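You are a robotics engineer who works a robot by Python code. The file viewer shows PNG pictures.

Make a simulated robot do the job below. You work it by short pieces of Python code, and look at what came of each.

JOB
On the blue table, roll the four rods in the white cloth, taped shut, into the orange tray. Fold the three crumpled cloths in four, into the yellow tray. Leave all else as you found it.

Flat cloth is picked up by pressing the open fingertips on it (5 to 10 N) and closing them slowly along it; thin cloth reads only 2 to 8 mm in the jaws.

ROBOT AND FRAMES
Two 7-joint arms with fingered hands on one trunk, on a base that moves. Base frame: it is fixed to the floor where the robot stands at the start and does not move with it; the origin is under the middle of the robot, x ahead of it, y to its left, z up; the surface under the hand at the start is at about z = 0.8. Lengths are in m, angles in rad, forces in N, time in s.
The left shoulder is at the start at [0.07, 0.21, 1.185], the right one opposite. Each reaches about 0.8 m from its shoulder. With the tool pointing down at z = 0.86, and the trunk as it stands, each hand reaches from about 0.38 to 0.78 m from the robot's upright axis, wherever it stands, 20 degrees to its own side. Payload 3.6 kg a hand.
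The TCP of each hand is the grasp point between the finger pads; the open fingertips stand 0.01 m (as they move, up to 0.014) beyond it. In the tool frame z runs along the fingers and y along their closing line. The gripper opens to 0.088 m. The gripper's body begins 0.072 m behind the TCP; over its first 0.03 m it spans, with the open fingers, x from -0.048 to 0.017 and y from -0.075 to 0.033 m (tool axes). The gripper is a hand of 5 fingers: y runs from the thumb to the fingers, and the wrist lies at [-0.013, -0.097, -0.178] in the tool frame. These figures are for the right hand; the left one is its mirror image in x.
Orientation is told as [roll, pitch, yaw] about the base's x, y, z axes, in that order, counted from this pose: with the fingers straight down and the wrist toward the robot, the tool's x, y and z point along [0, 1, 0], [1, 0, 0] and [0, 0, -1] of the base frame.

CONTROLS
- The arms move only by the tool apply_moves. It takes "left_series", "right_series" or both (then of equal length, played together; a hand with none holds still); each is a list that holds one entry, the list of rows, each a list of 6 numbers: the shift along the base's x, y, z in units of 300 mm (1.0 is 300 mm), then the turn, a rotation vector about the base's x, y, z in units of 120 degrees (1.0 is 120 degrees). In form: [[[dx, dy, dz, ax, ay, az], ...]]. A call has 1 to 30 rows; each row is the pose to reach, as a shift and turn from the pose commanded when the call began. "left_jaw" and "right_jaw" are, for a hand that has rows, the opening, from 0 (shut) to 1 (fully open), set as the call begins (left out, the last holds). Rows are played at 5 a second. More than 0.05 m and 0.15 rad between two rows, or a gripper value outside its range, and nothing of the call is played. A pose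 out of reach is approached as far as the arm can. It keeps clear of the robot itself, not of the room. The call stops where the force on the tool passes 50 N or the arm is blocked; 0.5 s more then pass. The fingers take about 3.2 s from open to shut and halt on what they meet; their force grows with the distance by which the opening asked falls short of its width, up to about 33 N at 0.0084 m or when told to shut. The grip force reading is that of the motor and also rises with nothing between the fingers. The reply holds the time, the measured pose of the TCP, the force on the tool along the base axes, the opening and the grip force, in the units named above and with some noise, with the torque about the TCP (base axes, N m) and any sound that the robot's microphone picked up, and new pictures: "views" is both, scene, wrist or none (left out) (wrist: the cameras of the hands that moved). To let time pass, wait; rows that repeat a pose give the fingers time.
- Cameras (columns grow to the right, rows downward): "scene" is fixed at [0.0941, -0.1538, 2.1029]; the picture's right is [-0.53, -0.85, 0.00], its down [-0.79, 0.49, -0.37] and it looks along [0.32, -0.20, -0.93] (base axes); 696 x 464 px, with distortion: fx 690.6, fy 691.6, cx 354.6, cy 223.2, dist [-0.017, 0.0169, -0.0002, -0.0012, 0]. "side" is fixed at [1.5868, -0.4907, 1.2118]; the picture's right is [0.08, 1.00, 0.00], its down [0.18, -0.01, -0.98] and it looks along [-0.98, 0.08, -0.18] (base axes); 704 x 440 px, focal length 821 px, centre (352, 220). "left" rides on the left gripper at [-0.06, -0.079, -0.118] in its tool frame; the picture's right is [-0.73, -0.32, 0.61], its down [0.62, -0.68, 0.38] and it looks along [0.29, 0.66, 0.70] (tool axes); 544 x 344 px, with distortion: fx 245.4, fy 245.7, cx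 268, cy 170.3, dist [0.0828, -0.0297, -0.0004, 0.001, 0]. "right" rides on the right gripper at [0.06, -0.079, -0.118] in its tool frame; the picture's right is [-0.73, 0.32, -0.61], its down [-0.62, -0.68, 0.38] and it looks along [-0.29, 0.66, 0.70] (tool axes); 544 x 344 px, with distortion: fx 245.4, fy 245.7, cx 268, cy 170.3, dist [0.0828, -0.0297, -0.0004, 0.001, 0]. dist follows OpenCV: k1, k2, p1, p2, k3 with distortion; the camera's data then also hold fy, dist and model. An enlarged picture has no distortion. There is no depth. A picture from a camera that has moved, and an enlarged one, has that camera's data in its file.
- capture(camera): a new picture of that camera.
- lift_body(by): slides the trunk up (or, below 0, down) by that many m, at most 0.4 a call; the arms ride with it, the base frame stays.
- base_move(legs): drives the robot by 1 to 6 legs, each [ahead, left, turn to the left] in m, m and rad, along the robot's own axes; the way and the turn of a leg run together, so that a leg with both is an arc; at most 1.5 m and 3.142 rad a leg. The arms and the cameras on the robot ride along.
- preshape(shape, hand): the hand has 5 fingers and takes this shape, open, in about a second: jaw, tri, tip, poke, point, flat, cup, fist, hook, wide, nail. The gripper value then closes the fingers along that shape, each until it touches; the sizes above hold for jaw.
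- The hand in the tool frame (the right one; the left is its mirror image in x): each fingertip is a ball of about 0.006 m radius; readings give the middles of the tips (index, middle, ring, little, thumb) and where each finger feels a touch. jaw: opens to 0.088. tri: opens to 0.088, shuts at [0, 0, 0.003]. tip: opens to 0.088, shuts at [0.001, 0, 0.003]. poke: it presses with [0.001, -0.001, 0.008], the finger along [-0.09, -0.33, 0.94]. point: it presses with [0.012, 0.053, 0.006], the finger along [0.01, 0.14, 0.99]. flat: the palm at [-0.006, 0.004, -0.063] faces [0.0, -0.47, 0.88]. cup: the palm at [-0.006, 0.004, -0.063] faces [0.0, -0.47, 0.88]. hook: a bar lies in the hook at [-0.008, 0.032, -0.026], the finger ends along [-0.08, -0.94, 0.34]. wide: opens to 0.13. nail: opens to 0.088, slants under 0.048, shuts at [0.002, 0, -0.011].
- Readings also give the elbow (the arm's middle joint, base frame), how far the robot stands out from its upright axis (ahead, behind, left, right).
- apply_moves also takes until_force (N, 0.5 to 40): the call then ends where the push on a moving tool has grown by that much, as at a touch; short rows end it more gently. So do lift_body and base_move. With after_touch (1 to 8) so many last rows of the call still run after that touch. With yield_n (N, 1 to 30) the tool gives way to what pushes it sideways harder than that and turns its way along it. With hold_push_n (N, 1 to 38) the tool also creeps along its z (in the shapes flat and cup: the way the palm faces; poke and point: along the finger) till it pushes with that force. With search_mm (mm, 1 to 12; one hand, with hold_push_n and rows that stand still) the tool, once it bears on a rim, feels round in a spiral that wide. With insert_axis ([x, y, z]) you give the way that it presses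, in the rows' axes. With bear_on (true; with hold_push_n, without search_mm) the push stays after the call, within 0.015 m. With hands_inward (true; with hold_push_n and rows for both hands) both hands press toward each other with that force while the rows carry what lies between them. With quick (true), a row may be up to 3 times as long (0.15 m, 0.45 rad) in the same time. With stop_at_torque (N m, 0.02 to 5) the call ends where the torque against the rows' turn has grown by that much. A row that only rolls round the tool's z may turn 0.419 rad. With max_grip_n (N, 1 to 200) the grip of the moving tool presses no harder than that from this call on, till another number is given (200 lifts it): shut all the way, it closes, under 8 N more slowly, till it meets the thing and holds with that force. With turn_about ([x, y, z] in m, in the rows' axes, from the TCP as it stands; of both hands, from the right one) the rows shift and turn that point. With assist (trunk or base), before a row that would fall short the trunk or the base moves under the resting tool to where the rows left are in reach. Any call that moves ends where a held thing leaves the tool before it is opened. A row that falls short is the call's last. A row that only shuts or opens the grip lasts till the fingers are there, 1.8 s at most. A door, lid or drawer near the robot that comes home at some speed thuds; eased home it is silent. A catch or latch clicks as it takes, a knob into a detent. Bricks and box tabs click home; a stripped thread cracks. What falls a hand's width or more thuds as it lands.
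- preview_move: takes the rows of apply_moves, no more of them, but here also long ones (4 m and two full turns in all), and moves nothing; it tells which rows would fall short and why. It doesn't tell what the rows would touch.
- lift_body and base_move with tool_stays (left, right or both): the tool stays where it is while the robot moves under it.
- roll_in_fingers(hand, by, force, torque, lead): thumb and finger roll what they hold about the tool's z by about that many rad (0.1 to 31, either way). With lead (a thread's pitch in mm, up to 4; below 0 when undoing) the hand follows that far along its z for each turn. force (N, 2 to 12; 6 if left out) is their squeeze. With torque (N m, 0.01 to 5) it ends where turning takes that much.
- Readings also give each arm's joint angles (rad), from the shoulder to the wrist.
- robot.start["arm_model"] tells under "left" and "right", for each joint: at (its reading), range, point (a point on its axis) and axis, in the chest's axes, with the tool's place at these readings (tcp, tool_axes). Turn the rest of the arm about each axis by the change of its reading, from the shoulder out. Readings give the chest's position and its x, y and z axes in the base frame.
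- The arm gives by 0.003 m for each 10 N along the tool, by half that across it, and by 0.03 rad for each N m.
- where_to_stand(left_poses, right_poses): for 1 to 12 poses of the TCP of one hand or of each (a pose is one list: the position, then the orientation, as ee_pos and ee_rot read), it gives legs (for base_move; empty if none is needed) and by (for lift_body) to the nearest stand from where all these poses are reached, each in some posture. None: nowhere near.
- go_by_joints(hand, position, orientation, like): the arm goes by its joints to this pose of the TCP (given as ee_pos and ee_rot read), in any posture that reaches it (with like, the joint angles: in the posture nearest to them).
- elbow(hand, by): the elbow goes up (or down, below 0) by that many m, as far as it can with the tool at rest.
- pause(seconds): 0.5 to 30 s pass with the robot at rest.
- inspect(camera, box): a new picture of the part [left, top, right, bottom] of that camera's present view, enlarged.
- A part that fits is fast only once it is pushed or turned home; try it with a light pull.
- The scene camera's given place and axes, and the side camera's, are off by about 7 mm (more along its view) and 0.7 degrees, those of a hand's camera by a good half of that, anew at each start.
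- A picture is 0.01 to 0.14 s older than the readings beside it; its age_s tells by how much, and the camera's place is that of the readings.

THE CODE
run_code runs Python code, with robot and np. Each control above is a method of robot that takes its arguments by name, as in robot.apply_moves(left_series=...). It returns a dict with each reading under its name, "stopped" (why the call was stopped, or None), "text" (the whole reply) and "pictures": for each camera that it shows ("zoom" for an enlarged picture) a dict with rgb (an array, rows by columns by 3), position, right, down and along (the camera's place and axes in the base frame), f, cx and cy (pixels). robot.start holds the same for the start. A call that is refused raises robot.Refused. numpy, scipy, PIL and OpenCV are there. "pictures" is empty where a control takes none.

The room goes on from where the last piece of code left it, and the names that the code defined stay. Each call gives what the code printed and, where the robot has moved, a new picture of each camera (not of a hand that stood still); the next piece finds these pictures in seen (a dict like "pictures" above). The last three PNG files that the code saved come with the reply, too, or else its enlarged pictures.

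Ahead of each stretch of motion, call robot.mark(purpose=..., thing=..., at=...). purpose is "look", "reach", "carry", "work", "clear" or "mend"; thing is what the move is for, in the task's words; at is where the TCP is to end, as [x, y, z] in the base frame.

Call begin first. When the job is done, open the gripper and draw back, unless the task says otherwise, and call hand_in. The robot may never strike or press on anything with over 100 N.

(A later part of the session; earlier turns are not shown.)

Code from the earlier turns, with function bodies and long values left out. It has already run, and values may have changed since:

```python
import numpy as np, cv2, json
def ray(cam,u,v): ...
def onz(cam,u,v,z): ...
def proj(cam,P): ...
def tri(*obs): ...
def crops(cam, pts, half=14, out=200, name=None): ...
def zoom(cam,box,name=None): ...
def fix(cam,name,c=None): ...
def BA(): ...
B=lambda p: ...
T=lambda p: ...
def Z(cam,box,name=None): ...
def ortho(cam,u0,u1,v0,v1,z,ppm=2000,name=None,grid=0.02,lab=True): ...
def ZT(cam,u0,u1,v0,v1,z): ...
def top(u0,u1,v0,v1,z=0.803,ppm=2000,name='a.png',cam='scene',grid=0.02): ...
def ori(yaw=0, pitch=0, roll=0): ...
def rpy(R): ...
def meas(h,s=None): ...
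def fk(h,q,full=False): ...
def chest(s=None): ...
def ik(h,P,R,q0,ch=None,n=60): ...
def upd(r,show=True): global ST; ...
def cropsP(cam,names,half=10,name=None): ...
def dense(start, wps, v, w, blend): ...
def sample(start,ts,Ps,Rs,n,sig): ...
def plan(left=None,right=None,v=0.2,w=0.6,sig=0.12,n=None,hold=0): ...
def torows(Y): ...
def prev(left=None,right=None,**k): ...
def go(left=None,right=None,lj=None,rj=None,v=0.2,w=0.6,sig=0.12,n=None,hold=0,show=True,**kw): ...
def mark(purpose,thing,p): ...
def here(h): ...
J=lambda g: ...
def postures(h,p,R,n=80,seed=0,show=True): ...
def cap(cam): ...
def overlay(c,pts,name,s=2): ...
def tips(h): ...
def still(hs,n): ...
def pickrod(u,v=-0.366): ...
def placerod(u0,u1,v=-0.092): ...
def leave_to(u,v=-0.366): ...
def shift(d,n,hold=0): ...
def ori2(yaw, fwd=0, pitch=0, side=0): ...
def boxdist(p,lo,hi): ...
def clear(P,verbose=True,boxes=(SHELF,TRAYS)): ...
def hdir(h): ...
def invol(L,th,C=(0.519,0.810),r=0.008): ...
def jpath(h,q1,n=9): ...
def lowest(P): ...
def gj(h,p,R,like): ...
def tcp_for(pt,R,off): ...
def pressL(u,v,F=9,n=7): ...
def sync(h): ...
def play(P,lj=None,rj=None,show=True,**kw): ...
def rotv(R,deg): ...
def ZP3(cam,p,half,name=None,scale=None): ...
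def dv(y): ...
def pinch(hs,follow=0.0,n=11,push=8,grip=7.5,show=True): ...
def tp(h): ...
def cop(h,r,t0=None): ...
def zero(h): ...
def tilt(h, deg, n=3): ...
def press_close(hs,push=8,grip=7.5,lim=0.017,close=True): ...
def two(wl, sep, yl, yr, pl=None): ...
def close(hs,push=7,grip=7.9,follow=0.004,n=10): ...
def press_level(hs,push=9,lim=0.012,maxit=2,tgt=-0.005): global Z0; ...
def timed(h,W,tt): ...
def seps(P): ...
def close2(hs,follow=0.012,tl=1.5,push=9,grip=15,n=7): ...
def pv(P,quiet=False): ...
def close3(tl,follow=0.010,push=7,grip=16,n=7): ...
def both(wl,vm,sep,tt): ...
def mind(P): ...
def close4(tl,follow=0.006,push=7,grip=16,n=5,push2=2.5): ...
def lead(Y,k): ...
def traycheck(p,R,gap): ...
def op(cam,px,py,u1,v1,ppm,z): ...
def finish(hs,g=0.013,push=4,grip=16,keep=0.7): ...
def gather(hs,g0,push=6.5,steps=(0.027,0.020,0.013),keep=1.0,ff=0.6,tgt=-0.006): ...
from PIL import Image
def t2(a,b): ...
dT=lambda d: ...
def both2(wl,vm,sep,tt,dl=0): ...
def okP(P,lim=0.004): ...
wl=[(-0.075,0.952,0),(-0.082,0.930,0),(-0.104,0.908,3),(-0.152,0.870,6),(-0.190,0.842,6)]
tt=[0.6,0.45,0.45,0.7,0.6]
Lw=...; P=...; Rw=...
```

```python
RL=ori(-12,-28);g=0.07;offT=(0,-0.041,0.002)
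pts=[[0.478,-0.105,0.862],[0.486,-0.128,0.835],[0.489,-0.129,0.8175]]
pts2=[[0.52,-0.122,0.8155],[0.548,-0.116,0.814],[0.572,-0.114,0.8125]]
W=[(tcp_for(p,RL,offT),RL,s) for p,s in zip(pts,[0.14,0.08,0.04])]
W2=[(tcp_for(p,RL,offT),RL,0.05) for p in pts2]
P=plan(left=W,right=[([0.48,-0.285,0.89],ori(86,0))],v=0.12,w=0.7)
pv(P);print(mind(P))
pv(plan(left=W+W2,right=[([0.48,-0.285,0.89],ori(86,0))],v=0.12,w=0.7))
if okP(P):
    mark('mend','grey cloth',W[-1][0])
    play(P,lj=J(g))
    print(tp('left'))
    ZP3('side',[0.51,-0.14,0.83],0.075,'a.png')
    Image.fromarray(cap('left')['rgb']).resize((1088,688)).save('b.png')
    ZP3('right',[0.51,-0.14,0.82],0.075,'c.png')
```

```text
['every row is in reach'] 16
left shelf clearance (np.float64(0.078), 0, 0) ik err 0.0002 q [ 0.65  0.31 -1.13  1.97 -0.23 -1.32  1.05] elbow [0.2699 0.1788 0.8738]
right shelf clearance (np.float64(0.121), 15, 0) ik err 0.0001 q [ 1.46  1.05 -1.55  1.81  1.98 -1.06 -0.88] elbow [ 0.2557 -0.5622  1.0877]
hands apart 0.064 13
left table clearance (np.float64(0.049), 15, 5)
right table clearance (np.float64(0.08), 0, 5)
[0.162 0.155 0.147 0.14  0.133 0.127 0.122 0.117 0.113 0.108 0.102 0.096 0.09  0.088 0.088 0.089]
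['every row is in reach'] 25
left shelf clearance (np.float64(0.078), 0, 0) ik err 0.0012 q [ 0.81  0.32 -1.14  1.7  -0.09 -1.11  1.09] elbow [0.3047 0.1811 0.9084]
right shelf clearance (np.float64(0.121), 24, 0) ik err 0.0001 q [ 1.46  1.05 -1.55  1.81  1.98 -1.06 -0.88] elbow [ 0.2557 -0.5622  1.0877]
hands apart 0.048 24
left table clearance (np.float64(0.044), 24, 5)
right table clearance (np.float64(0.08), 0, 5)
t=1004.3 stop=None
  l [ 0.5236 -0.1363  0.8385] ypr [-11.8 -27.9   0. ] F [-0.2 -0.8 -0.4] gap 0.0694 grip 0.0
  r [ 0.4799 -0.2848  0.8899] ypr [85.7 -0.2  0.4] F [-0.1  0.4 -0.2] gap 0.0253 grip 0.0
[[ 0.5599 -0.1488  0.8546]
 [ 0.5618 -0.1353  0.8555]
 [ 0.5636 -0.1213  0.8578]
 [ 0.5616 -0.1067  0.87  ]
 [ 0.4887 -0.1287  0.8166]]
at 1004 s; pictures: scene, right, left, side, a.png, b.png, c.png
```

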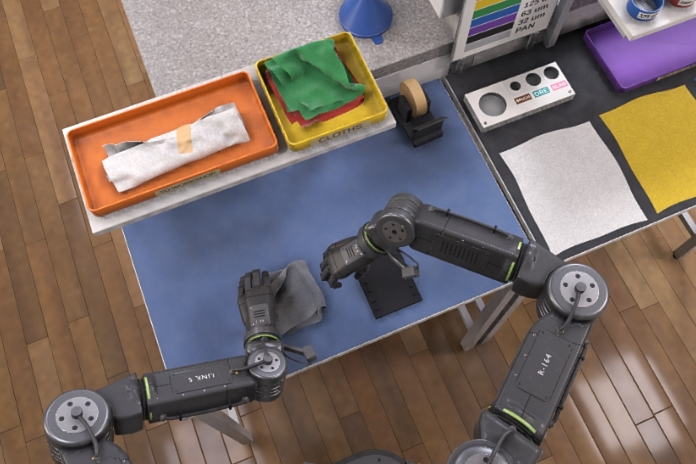

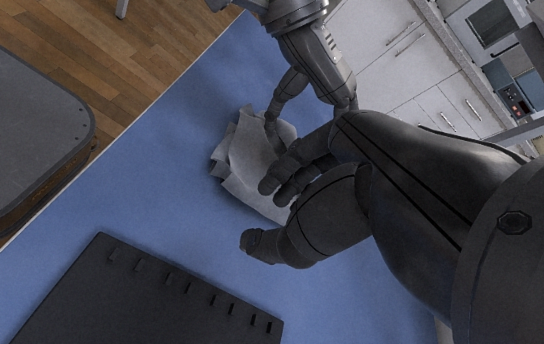

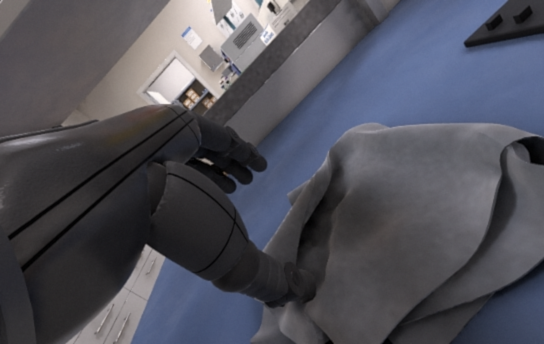

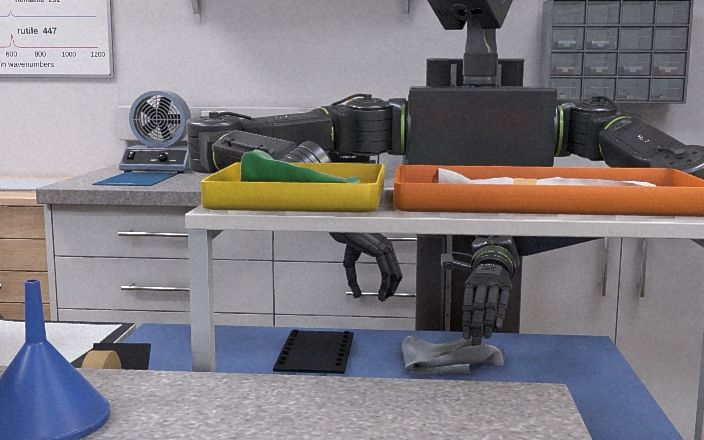

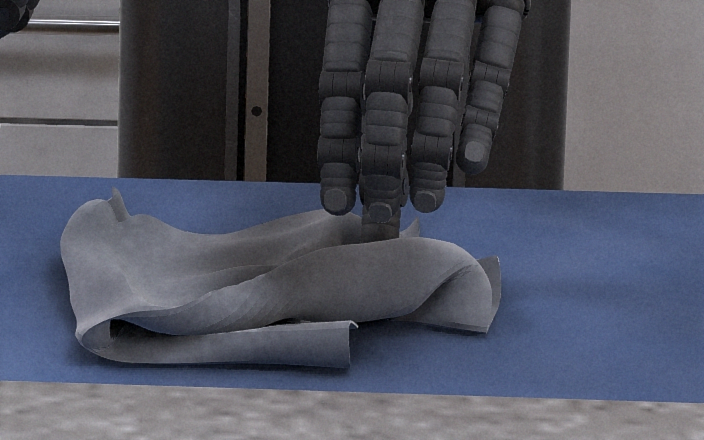

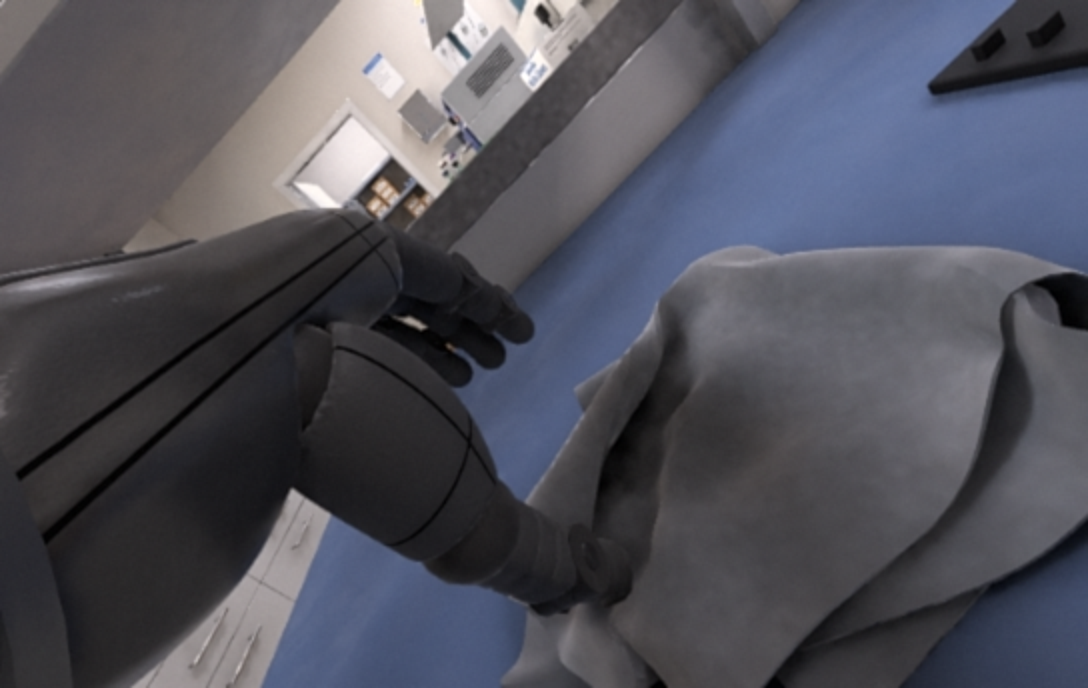

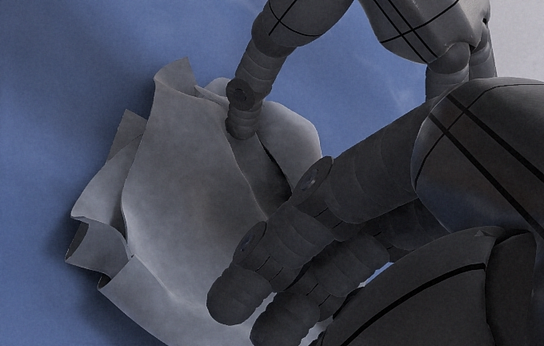

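```python
P=plan(left=W2,v=0.05)
if okP(P):
    mark('mend','grey cloth',W2[-1][0])
    play(P)
    print(tp('left')[4])
    ZP3('side',[0.53,-0.14,0.83],0.075,'a.png')
    Image.fromarray(cap('left')['rgb']).resize((1088,688)).save('b.png')
    ZP3('right',[0.52,-0.14,0.82],0.085,'c.png')
```

```text
t=1006.9 stop=None
  l [ 0.6069 -0.1215  0.8343] ypr [-11.8 -27.8   0. ] F [-0.4 -0.5 -0.8] gap 0.0694 grip 0.1
  r [ 0.48   -0.2848  0.8899] ypr [85.7 -0.2  0.4] F [-0.2  0.4 -0.4] gap 0.0253 grip 0.1
[ 0.5719 -0.1139  0.8125]
at 1007 s; pictures: scene, left, side, a.png, b.png, c.png
```

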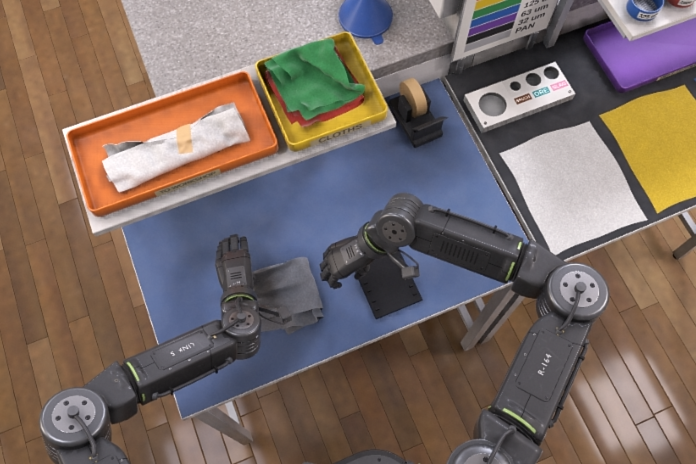

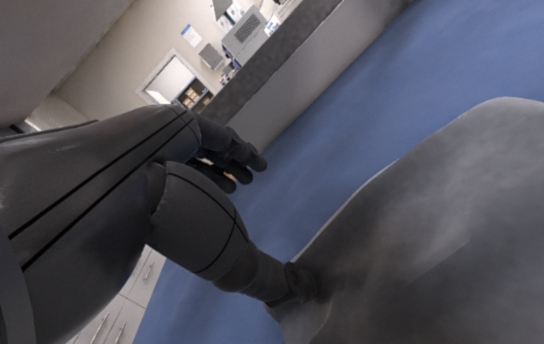

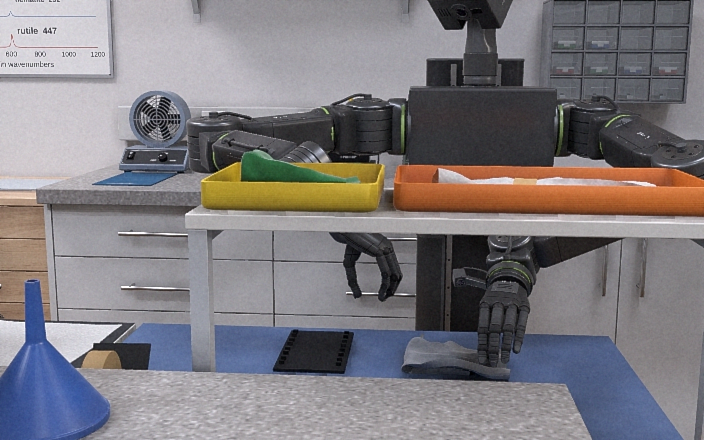

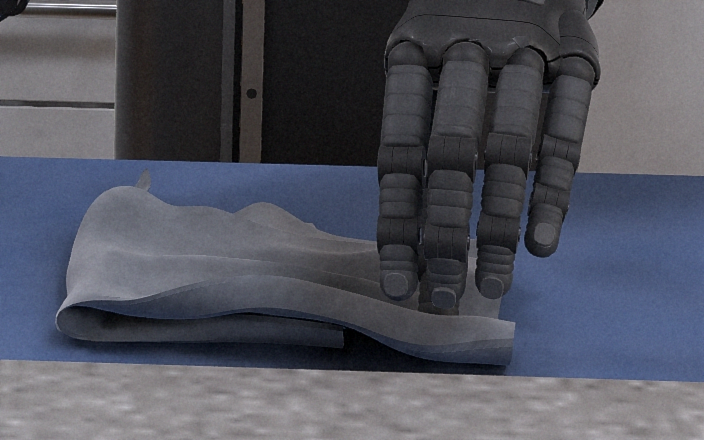

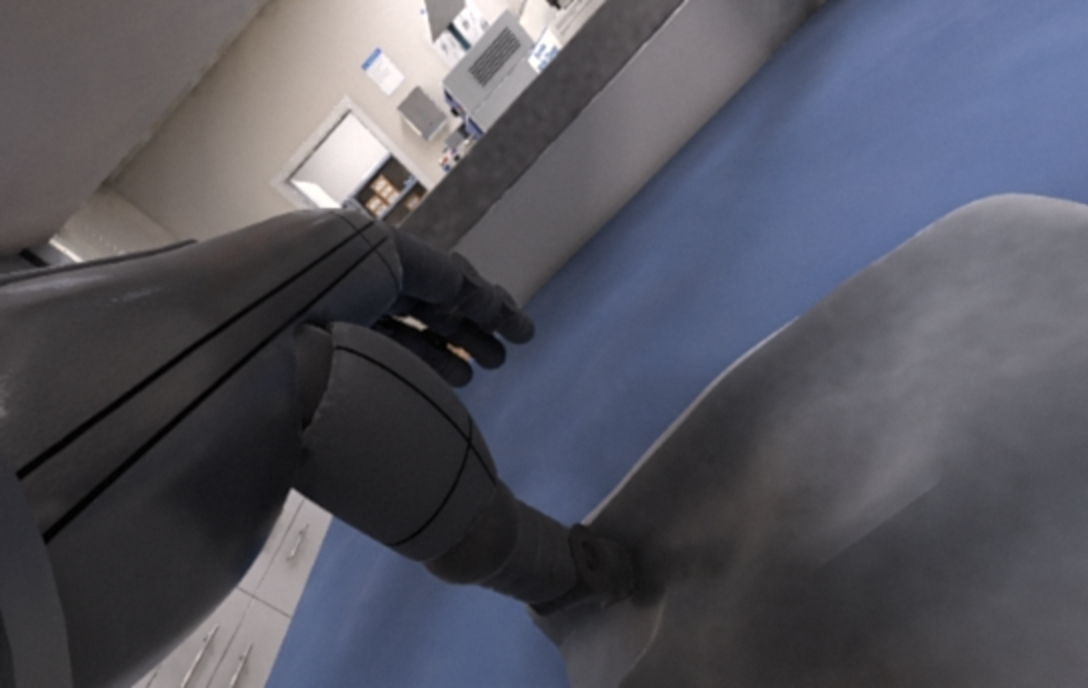

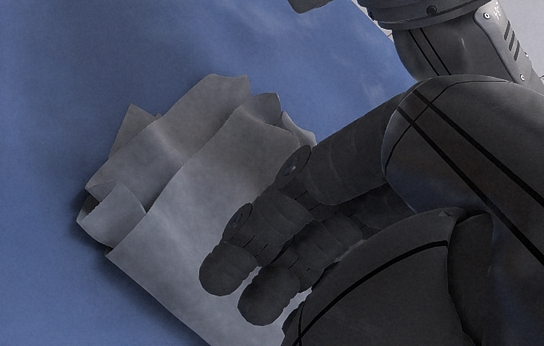

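```python
p=here('left')
P=plan(left=[(p+[0.002,0,0.035],RL,0.07),([0.56,-0.04,0.885],ori(-45,-15)),([0.53,0.0,0.88],ori(-70,-4))],v=0.13,w=0.7)
pv(P)
if okP(P):
    mark('clear','grey cloth',[0.53,0.0,0.88])
    play(P,lj=J(0.04))
    ZP3('side',[0.51,-0.16,0.825],0.075,'a.png')
    cs=top(0.42,0.63,-0.27,-0.06,z=0.808,ppm=3800,name='b.png')
    cl_=ZP3('left',[0.52,-0.14,0.81],0.085,'c.png')
```

```text
['every row is in reach'] 13
left shelf clearance (np.float64(0.104), 12, 0) ik err 0.0012 q [ 2.12  0.54 -2.56  1.75 -0.19  0.34  1.91] elbow [0.323  0.2549 1.2259]
left table clearance (np.float64(0.048), 0, 5)
t=1010.8 stop=None
  l [ 0.5299 -0.0005  0.8807] ypr [-70.   -3.7   0. ] F [-0.4 -0.1  0.3] gap 0.0393 grip 0.1
  r [ 0.48   -0.2845  0.8901] ypr [85.7 -0.2  0.4] F [ 0.  -0.1 -0.5] gap 0.0253 grip 0.1
at 1011 s; pictures: scene, left, side, a.png, b.png, c.png
```

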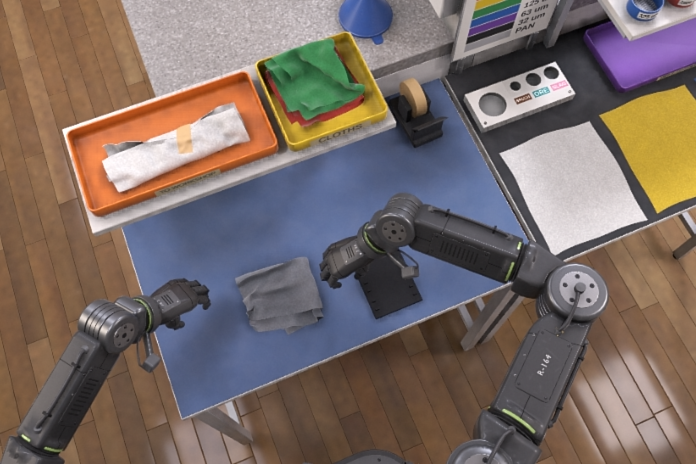

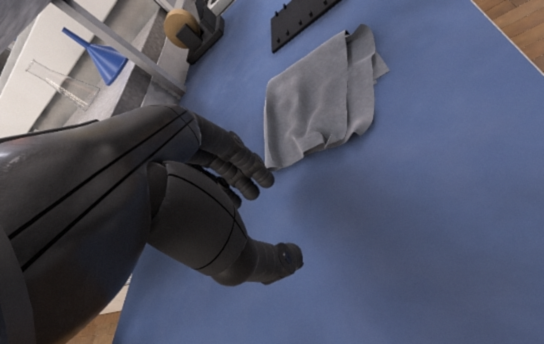

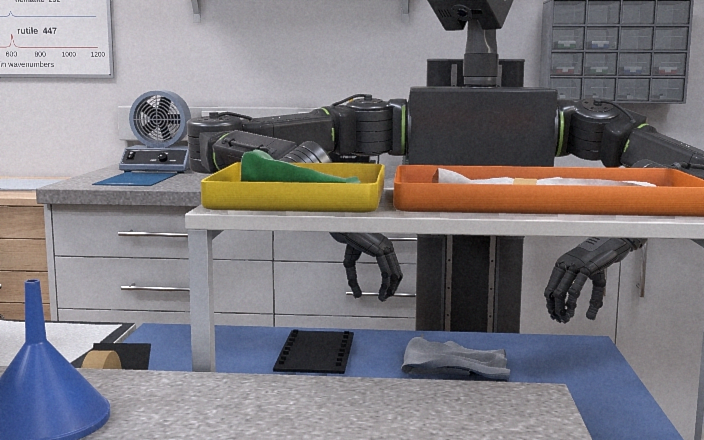

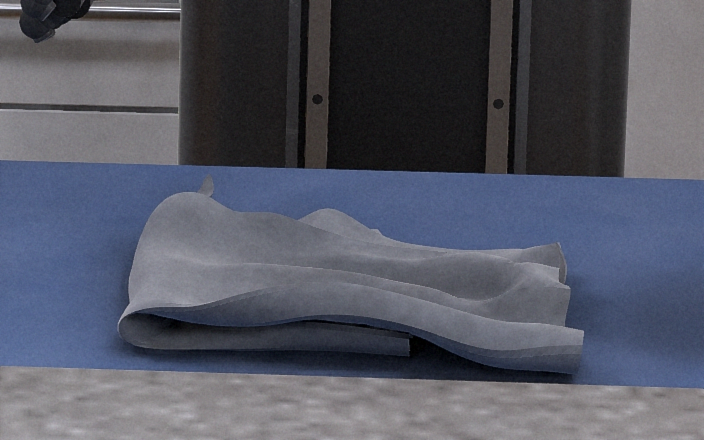

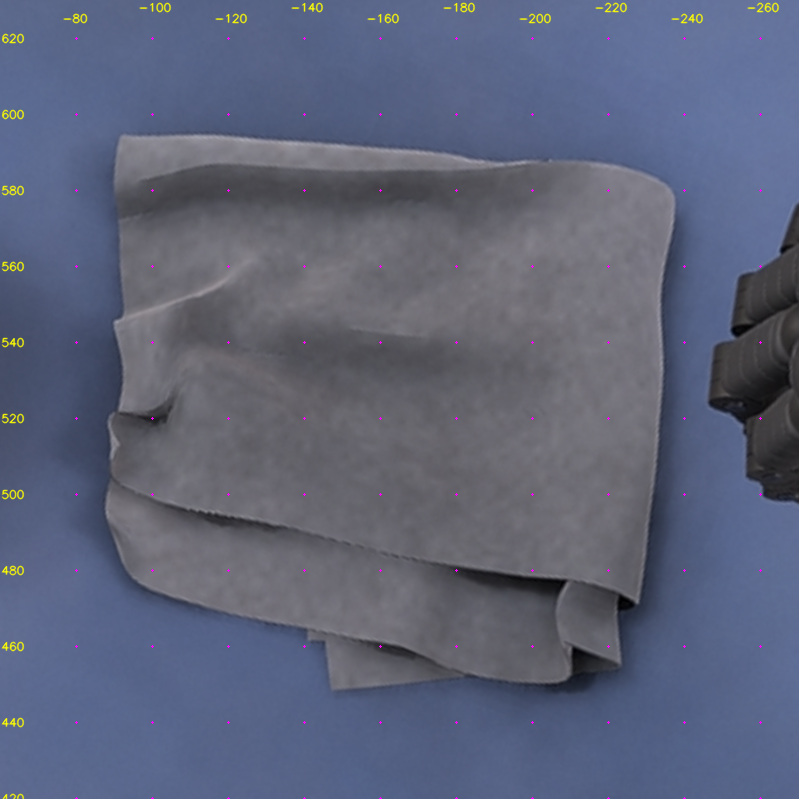

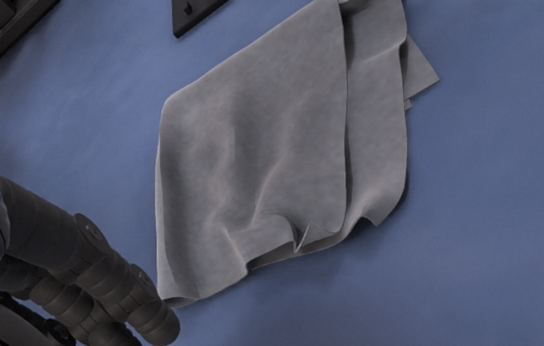

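```python
RR=ori2(90,3,6);g=0.045;offI=(0.005,0.028,0.003)
pr=tcp_for([0.474,-0.160,0.8115],RR,offI)
P=plan(right=[(pr+[0,-0.03,0.04],RR),(pr+[0,-0.002,0.015],RR,0.08),(pr,RR,0.03)],v=0.13)
pv(P)
if okP(P):
    mark('work','grey cloth',pr)
    play(P,rj=J(g))
    z0=zero('right')
    r=play(still(['right'],4),hold_push_n=2.5)
    print(tp('right'),r.get('right_touch'),T(np.array(r['right_ft_force'])-z0[0]))
    ZP3('side',[0.51,-0.17,0.825],0.075,'a.png')
    cl_=ZP3('left',[0.50,-0.15,0.81],0.085,'b.png')
    cr=ZP3('right',[0.48,-0.17,0.81],0.06,'c.png')
```

```text
['every row is in reach'] 10
right shelf clearance (np.float64(0.121), 0, 0) ik err 0.0002 q [ 1.4   0.76 -1.67  1.8   1.67 -0.9  -0.64] elbow [ 0.3174 -0.5007  1.0625]
right table clearance (np.float64(0.009), 9, 5)
t=1013.0 stop=None
  l [ 0.5301 -0.      0.8806] ypr [-69.9  -3.7   0.1] F [-0.2 -0.1  0.3] gap 0.0393 grip 0.0
  r [ 0.4789 -0.1869  0.8181] ypr [89.3  5.6 -2.7] F [-0.2 -0.2  0.2] gap 0.0449 grip 0.1
t=1014.3 stop=None
  l [ 0.5301 -0.      0.8806] ypr [-69.9  -3.7   0.1] F [0.  0.  0.3] gap 0.0393 grip 0.1
  r [ 0.4795 -0.1869  0.815 ] ypr [89.3  5.6 -2.7] F [-0.5 -0.3  1.1] gap 0.0449 grip 0.0
[[ 0.4748 -0.1579  0.8092]
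 [ 0.4893 -0.1602  0.8094]
 [ 0.5025 -0.1584  0.813 ]
 [ 0.5154 -0.1564  0.824 ]
 [ 0.4791 -0.2152  0.8152]] None [-0.296  -0.0485  0.9   ]
at 1014 s; pictures: scene, right, side, a.png, b.png, c.png
```

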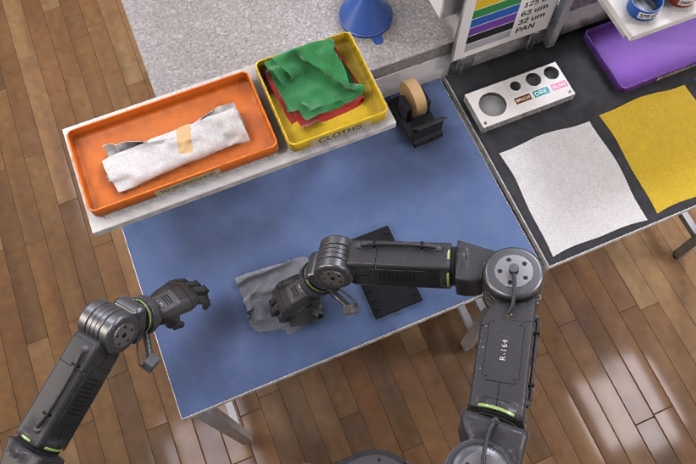

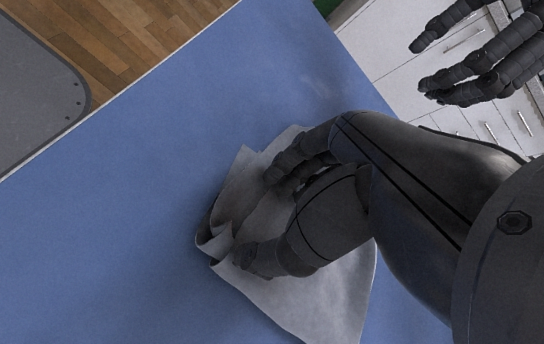

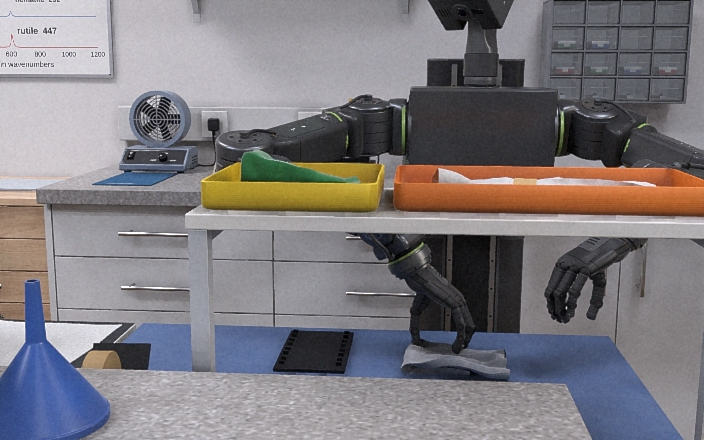

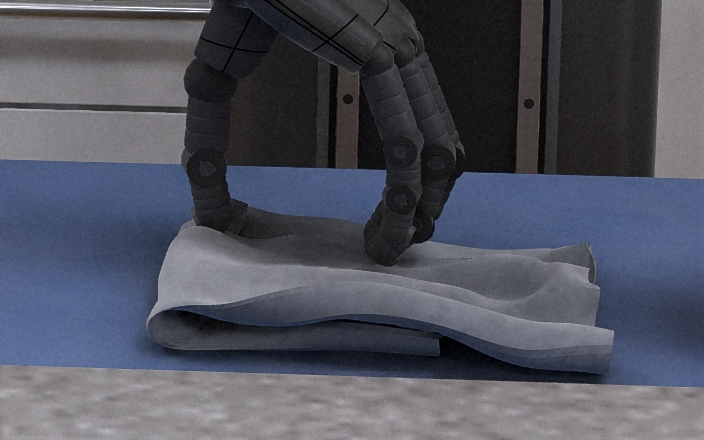

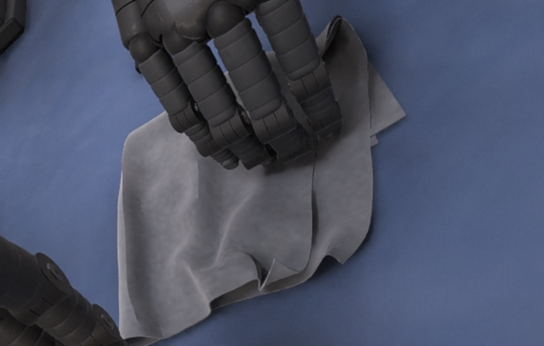

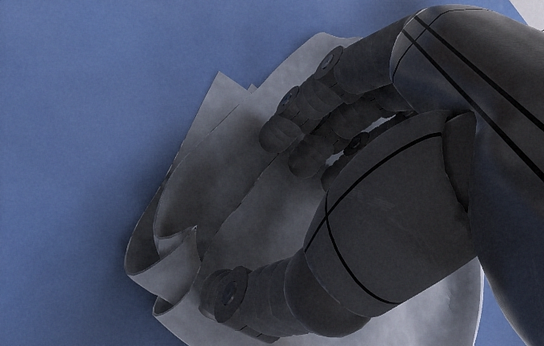

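```python
sync('right')
mark('work','grey cloth',here('right')+[-0.003,-0.025,0])
r=play({'right':shift(dT([-0.003,-0.025,-0.0003]),5)})
print(T(np.array(r['right_ft_force'])-z0[0]))
ZP3('side',[0.51,-0.17,0.825],0.075,'a.png')
cl_=ZP3('left',[0.50,-0.15,0.81],0.085,'b.png')
cs=top(0.42,0.63,-0.28,-0.07,z=0.806,ppm=3800,name='c.png')
```

```text
t=1015.8 stop=None
  l [0.5302 0.0006 0.8809] ypr [-69.9  -3.7   0.1] F [-0.4 -0.5  0.3] gap 0.0393 grip 0.0
  r [ 0.4762 -0.2114  0.8148] ypr [89.3  6.  -2.5] F [-0.1  0.9  1.5] gap 0.0451 grip 0.0
[0.0194 1.1179 1.3   ]
at 1016 s; pictures: scene, right, side, a.png, b.png, c.png
```

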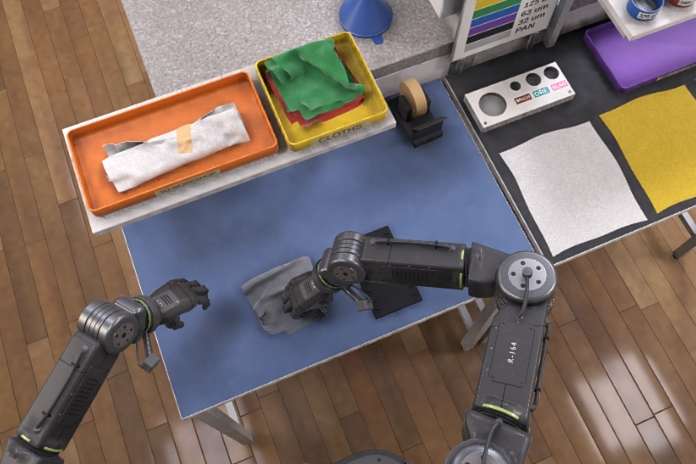

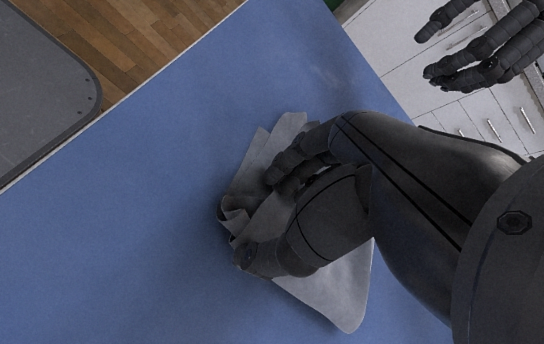

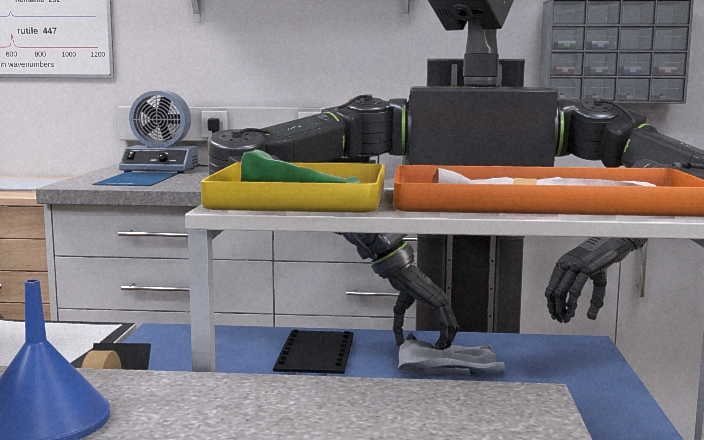

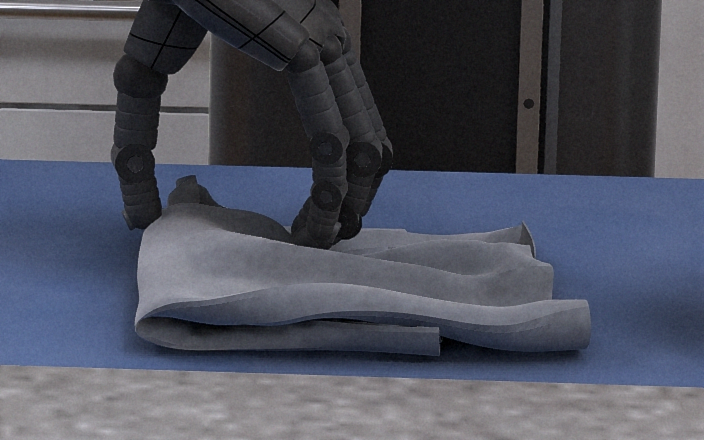

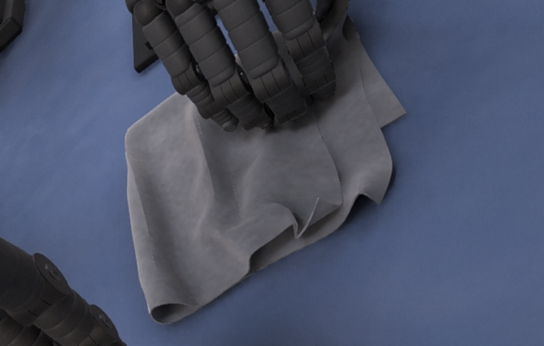

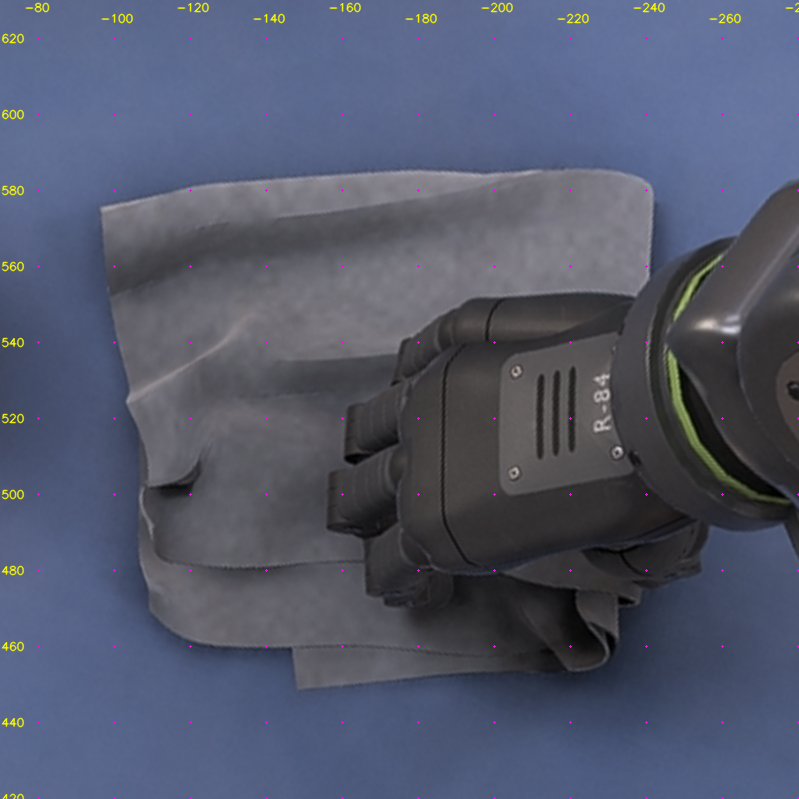

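```python
RL=ori(-90,1);g=0.03;offI=(-0.005,0.021,0.003)
pl=tcp_for([0.555,-0.134,0.8115],RL,offI)
P=plan(left=[(pl+[-0.003,0.03,0.04],RL),(pl+[0,0.002,0.015],RL,0.08),(pl,RL,0.03)],v=0.13)
pv(P);Pm=dict(P);Pm['right']=np.zeros_like(P['left']);print(mind(Pm))
if okP(P) and mind(Pm).min()>0.008:
    mark('work','grey cloth',pl)
    play(P,lj=J(g))
    zl=zero('left')
    r=play(still(['left'],4),hold_push_n=2.5)
    print(tp('left'),r.get('left_touch'),T(np.array(r['left_ft_force'])-zl[0]))
    ZP3('side',[0.53,-0.16,0.825],0.075,'a.png')
    cl_=ZP3('left',[0.54,-0.13,0.81],0.06,'b.png')
```

```text
['every row is in reach'] 11
left shelf clearance (np.float64(0.04), 5, 0) ik err 0.0002 q [ 1.18  0.32 -1.27  1.23  1.61 -1.14 -0.82] elbow [0.3592 0.1809 0.9976]
left table clearance (np.float64(0.009), 10, 5)
[0.113 0.095 0.074 0.055 0.04  0.031 0.026 0.025 0.025 0.026 0.026]
t=1018.4 stop=None
  l [ 0.5598 -0.1132  0.8152] ypr [-89.8   1.1   0.1] F [-1.4  0.5  0.4] gap 0.0303 grip 0.0
  r [ 0.4757 -0.2124  0.8151] ypr [89.3  5.9 -2.5] F [-0.1  0.1  2.8] gap 0.0452 grip 0.1
t=1019.5 stop=None
  l [ 0.5602 -0.1134  0.8125] ypr [-89.7   1.1   0.1] F [-1.2  0.2 -0.2] gap 0.0303 grip 0.0
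  r [ 0.4758 -0.2124  0.8146] ypr [89.3  5.9 -2.5] F [-0.3  0.5  1.1] gap 0.0451 grip 0.1
[[ 0.5559 -0.1331  0.8096]
 [ 0.5698 -0.134   0.8092]
 [ 0.5828 -0.1349  0.8125]
 [ 0.5963 -0.1361  0.8215]
 [ 0.5599 -0.0926  0.811 ]] None [ 0.2459 -0.2637 -0.6   ]
at 1019 s; pictures: scene, left, side, a.png, b.png
```

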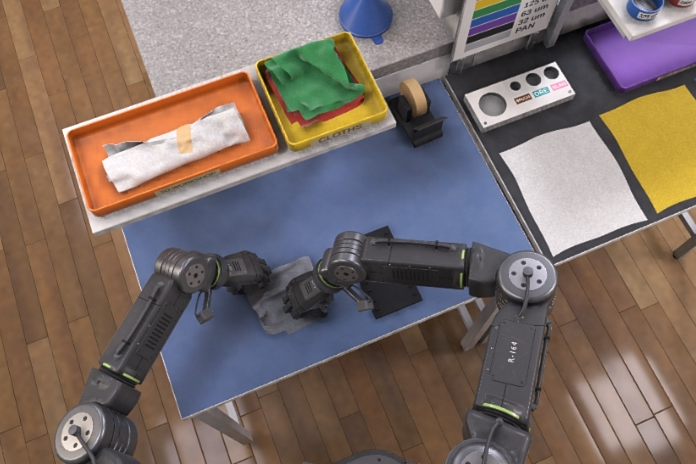

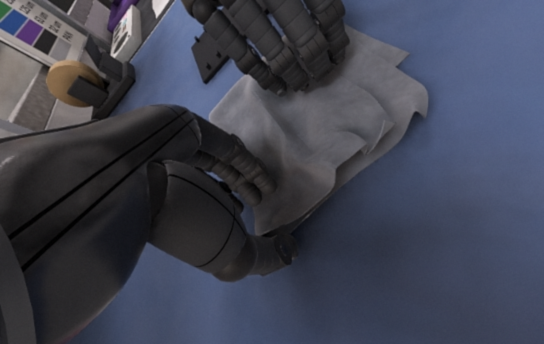

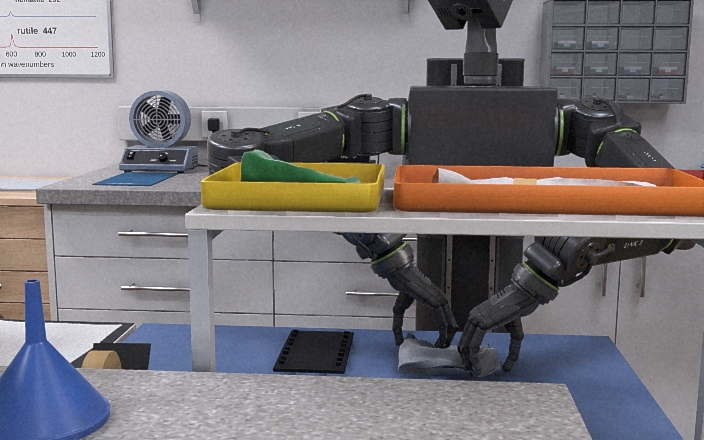

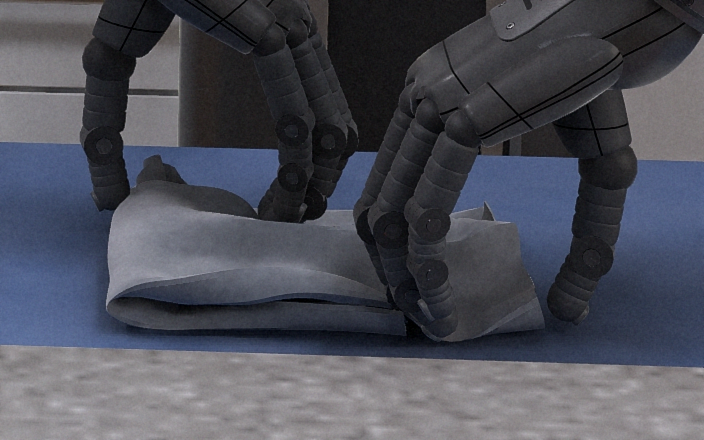

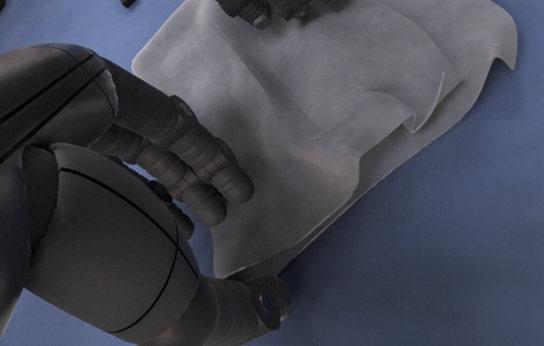

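```python
sync('left');p=here('left')
P=plan(left=[(p+[0,-0.004,0.007],RL,0.03),(p+[0,-0.022,0.008],RL,0.04),(p+[0,-0.025,0.0015],RL,0.025)],v=0.04)
Pm=dict(P);Pm['right']=np.zeros_like(P['left']);print(mind(Pm))
mark('work','grey cloth',p+[0,-0.055,0])
play(P,show=False)
r=play(still(['left'],3),hold_push_n=2.5)
print(tp('left')[:2],T(np.array(r['left_ft_force'])-zl[0]))
ZP3('side',[0.53,-0.17,0.825],0.075,'a.png')
cl_=ZP3('left',[0.54,-0.14,0.81],0.06,'b.png')
```

```text
[0.028 0.026 0.025 0.025 0.025 0.025 0.025]
t=1022.6 stop=None
  l [ 0.5604 -0.1381  0.8125] ypr [-90.2   1.1   0. ] F [-0.4  0.6  1.8] gap 0.0309 grip 0.0
  r [ 0.4758 -0.2125  0.8146] ypr [89.3  6.  -2.5] F [0.1 0.3 0.4] gap 0.0451 grip 0.0
[[ 0.5559 -0.1578  0.8096]
 [ 0.5698 -0.1587  0.8092]] [0.9868 0.1618 1.4   ]
at 1023 s; pictures: scene, left, side, a.png, b.png
```

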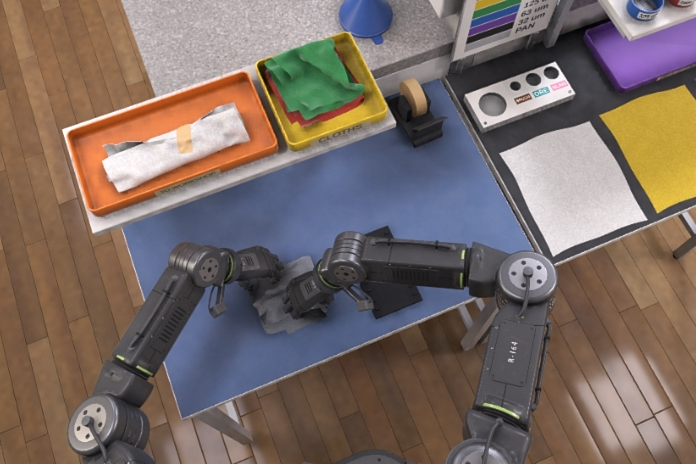

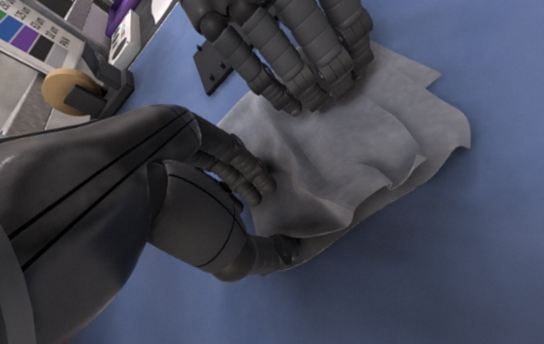

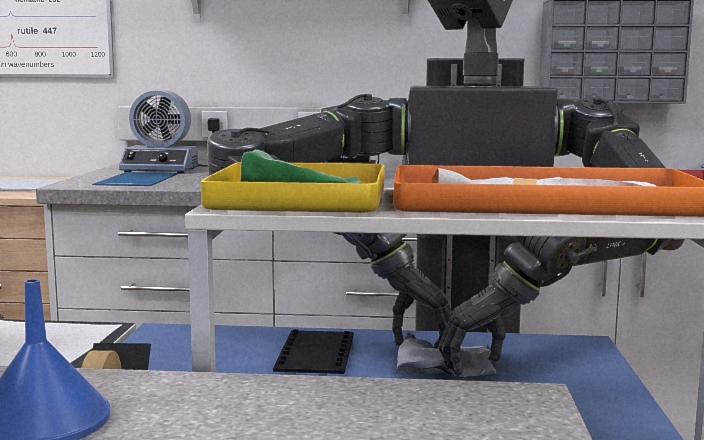

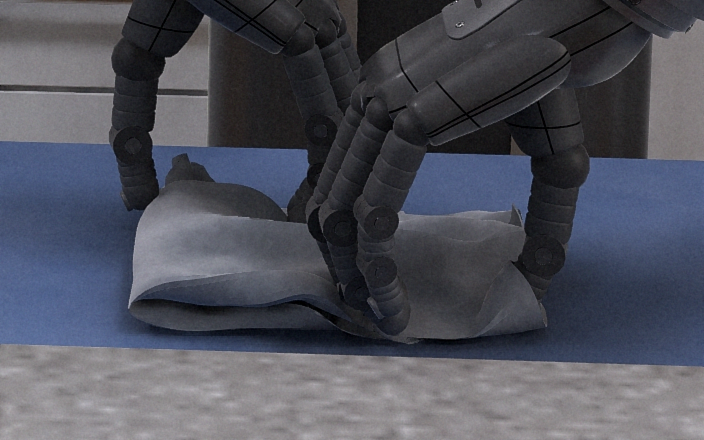

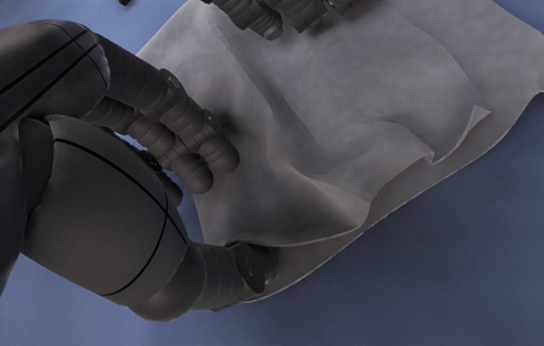

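```python
sync('left');sync('right')
r=play({'left':shift(dT([0.002,-0.034,-0.0003]),6),'right':shift(dT([0.0,-0.030,-0.0006]),6)})
ZP3('side',[0.53,-0.19,0.825],0.075,'a.png')
cl_=ZP3('left',[0.52,-0.16,0.81],0.075,'b.png')
cr=ZP3('right',[0.50,-0.22,0.81],0.075,'c.png')
```

```text
t=1024.4 stop=None
  l [ 0.5624 -0.1723  0.812 ] ypr [-90.2   1.1   0. ] F [-1.3  1.6  1.9] gap 0.0316 grip 0.1
  r [ 0.4757 -0.2419  0.8144] ypr [89.3  5.9 -2.5] F [0.1 0.2 0.6] gap 0.0449 grip 0.1
at 1024 s; pictures: scene, right, left, side, a.png, b.png, c.png
```

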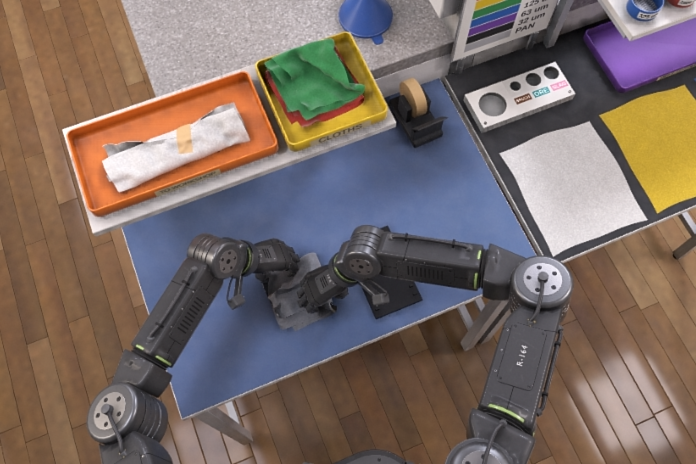

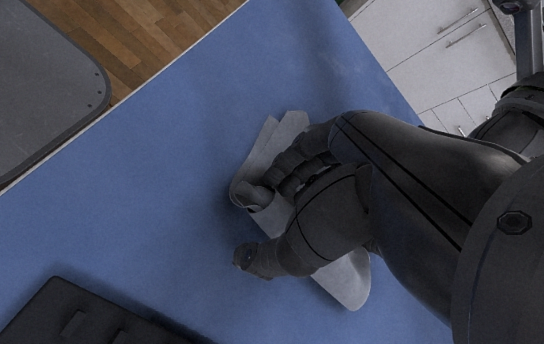

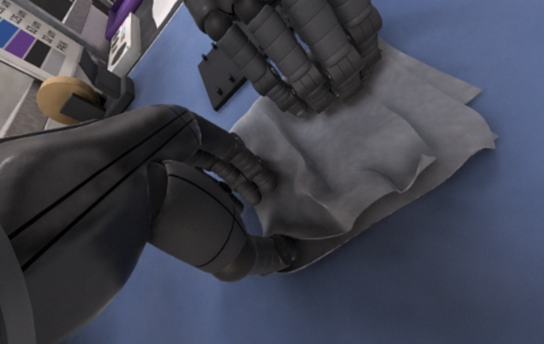

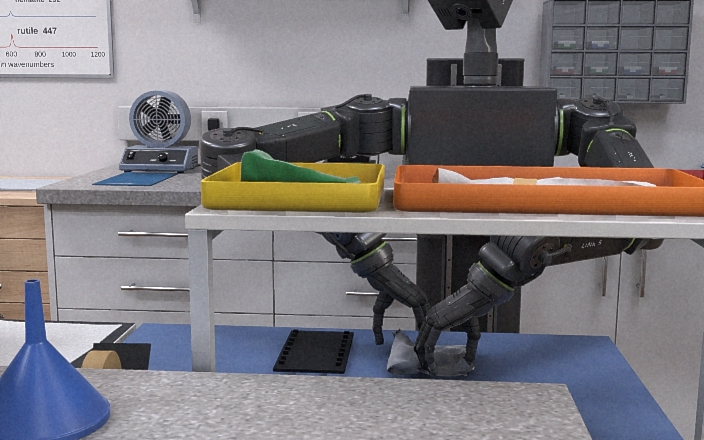

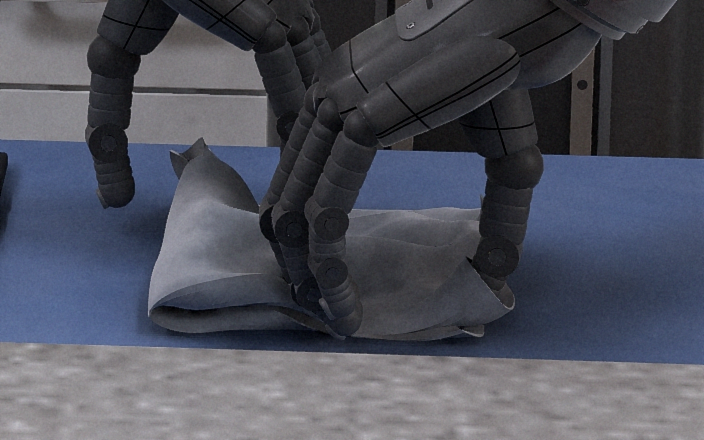

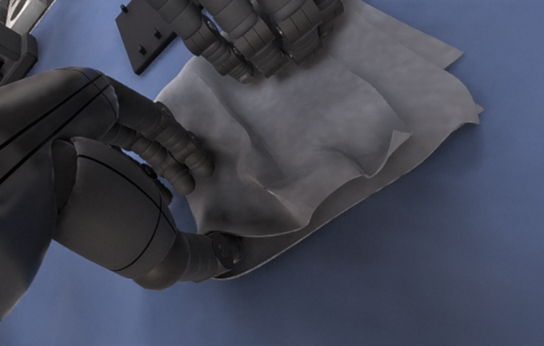

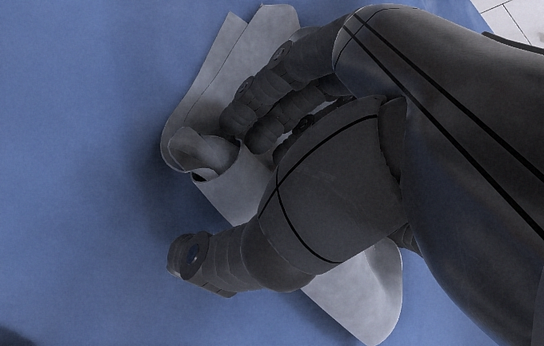

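```python
a,b=here('left'),here('right')
Lw=[(a+[0,0.002,0.007],RL),(a+[0,0.024,0.014],RL),(a+[-0.005,0.06,0.05],RL),([0.53,-0.01,0.885],ori(-80,0))]
Rw=[(b+[0,0,0.012],RR),(b+[0,-0.005,0.035],RR),([0.50,-0.275,0.872],ori(88,0)),([0.505,-0.29,0.875],ori(88,-3))]
P=plan(left=timed('left',Lw,[0.3,0.45,0.45,0.7]),right=timed('right',Rw,[0.3,0.45,0.6,0.55]))
pv(P);print(mind(P))
if okP(P):
    mark('clear','grey cloth',Rw[-1][0])
    play(P)
    ZP3('side',[0.51,-0.19,0.825],0.075,'a.png')
    cs=top(0.42,0.63,-0.30,-0.09,z=0.808,ppm=3800,name='b.png')
    cr=ZP3('right',[0.49,-0.21,0.81],0.075,'c.png')
```

```text
['every row is in reach'] 12
left shelf clearance (np.float64(0.038), 5, 0) ik err 0.0001 q [ 1.19  0.7  -1.17  1.65  1.63 -1.18 -0.58] elbow [0.3163 0.288  1.0228]
right shelf clearance (np.float64(0.093), 11, 0) ik err 0.0002 q [ 1.39  1.   -1.5   1.66  2.06 -1.08 -1.05] elbow [ 0.2675 -0.552   1.0738]
hands apart 0.032 0
left table clearance (np.float64(0.008), 0, 5)
right table clearance (np.float64(0.007), 0, 5)
[0.027 0.027 0.027 0.028 0.031 0.037 0.052 0.079 0.112 0.144 0.17  0.179]
t=1027.3 stop=None
  l [ 0.5301 -0.0102  0.8845] ypr [-80.    0.1   0. ] F [-0.4 -0.8 -0.7] gap 0.0306 grip 0.1
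  r [ 0.5053 -0.2904  0.8749] ypr [88.3 -3.1 -0.2] F [-0.2  1.  -0.3] gap 0.0445 grip 0.0
at 1027 s; pictures: scene, right, left, side, a.png, b.png, c.png
```

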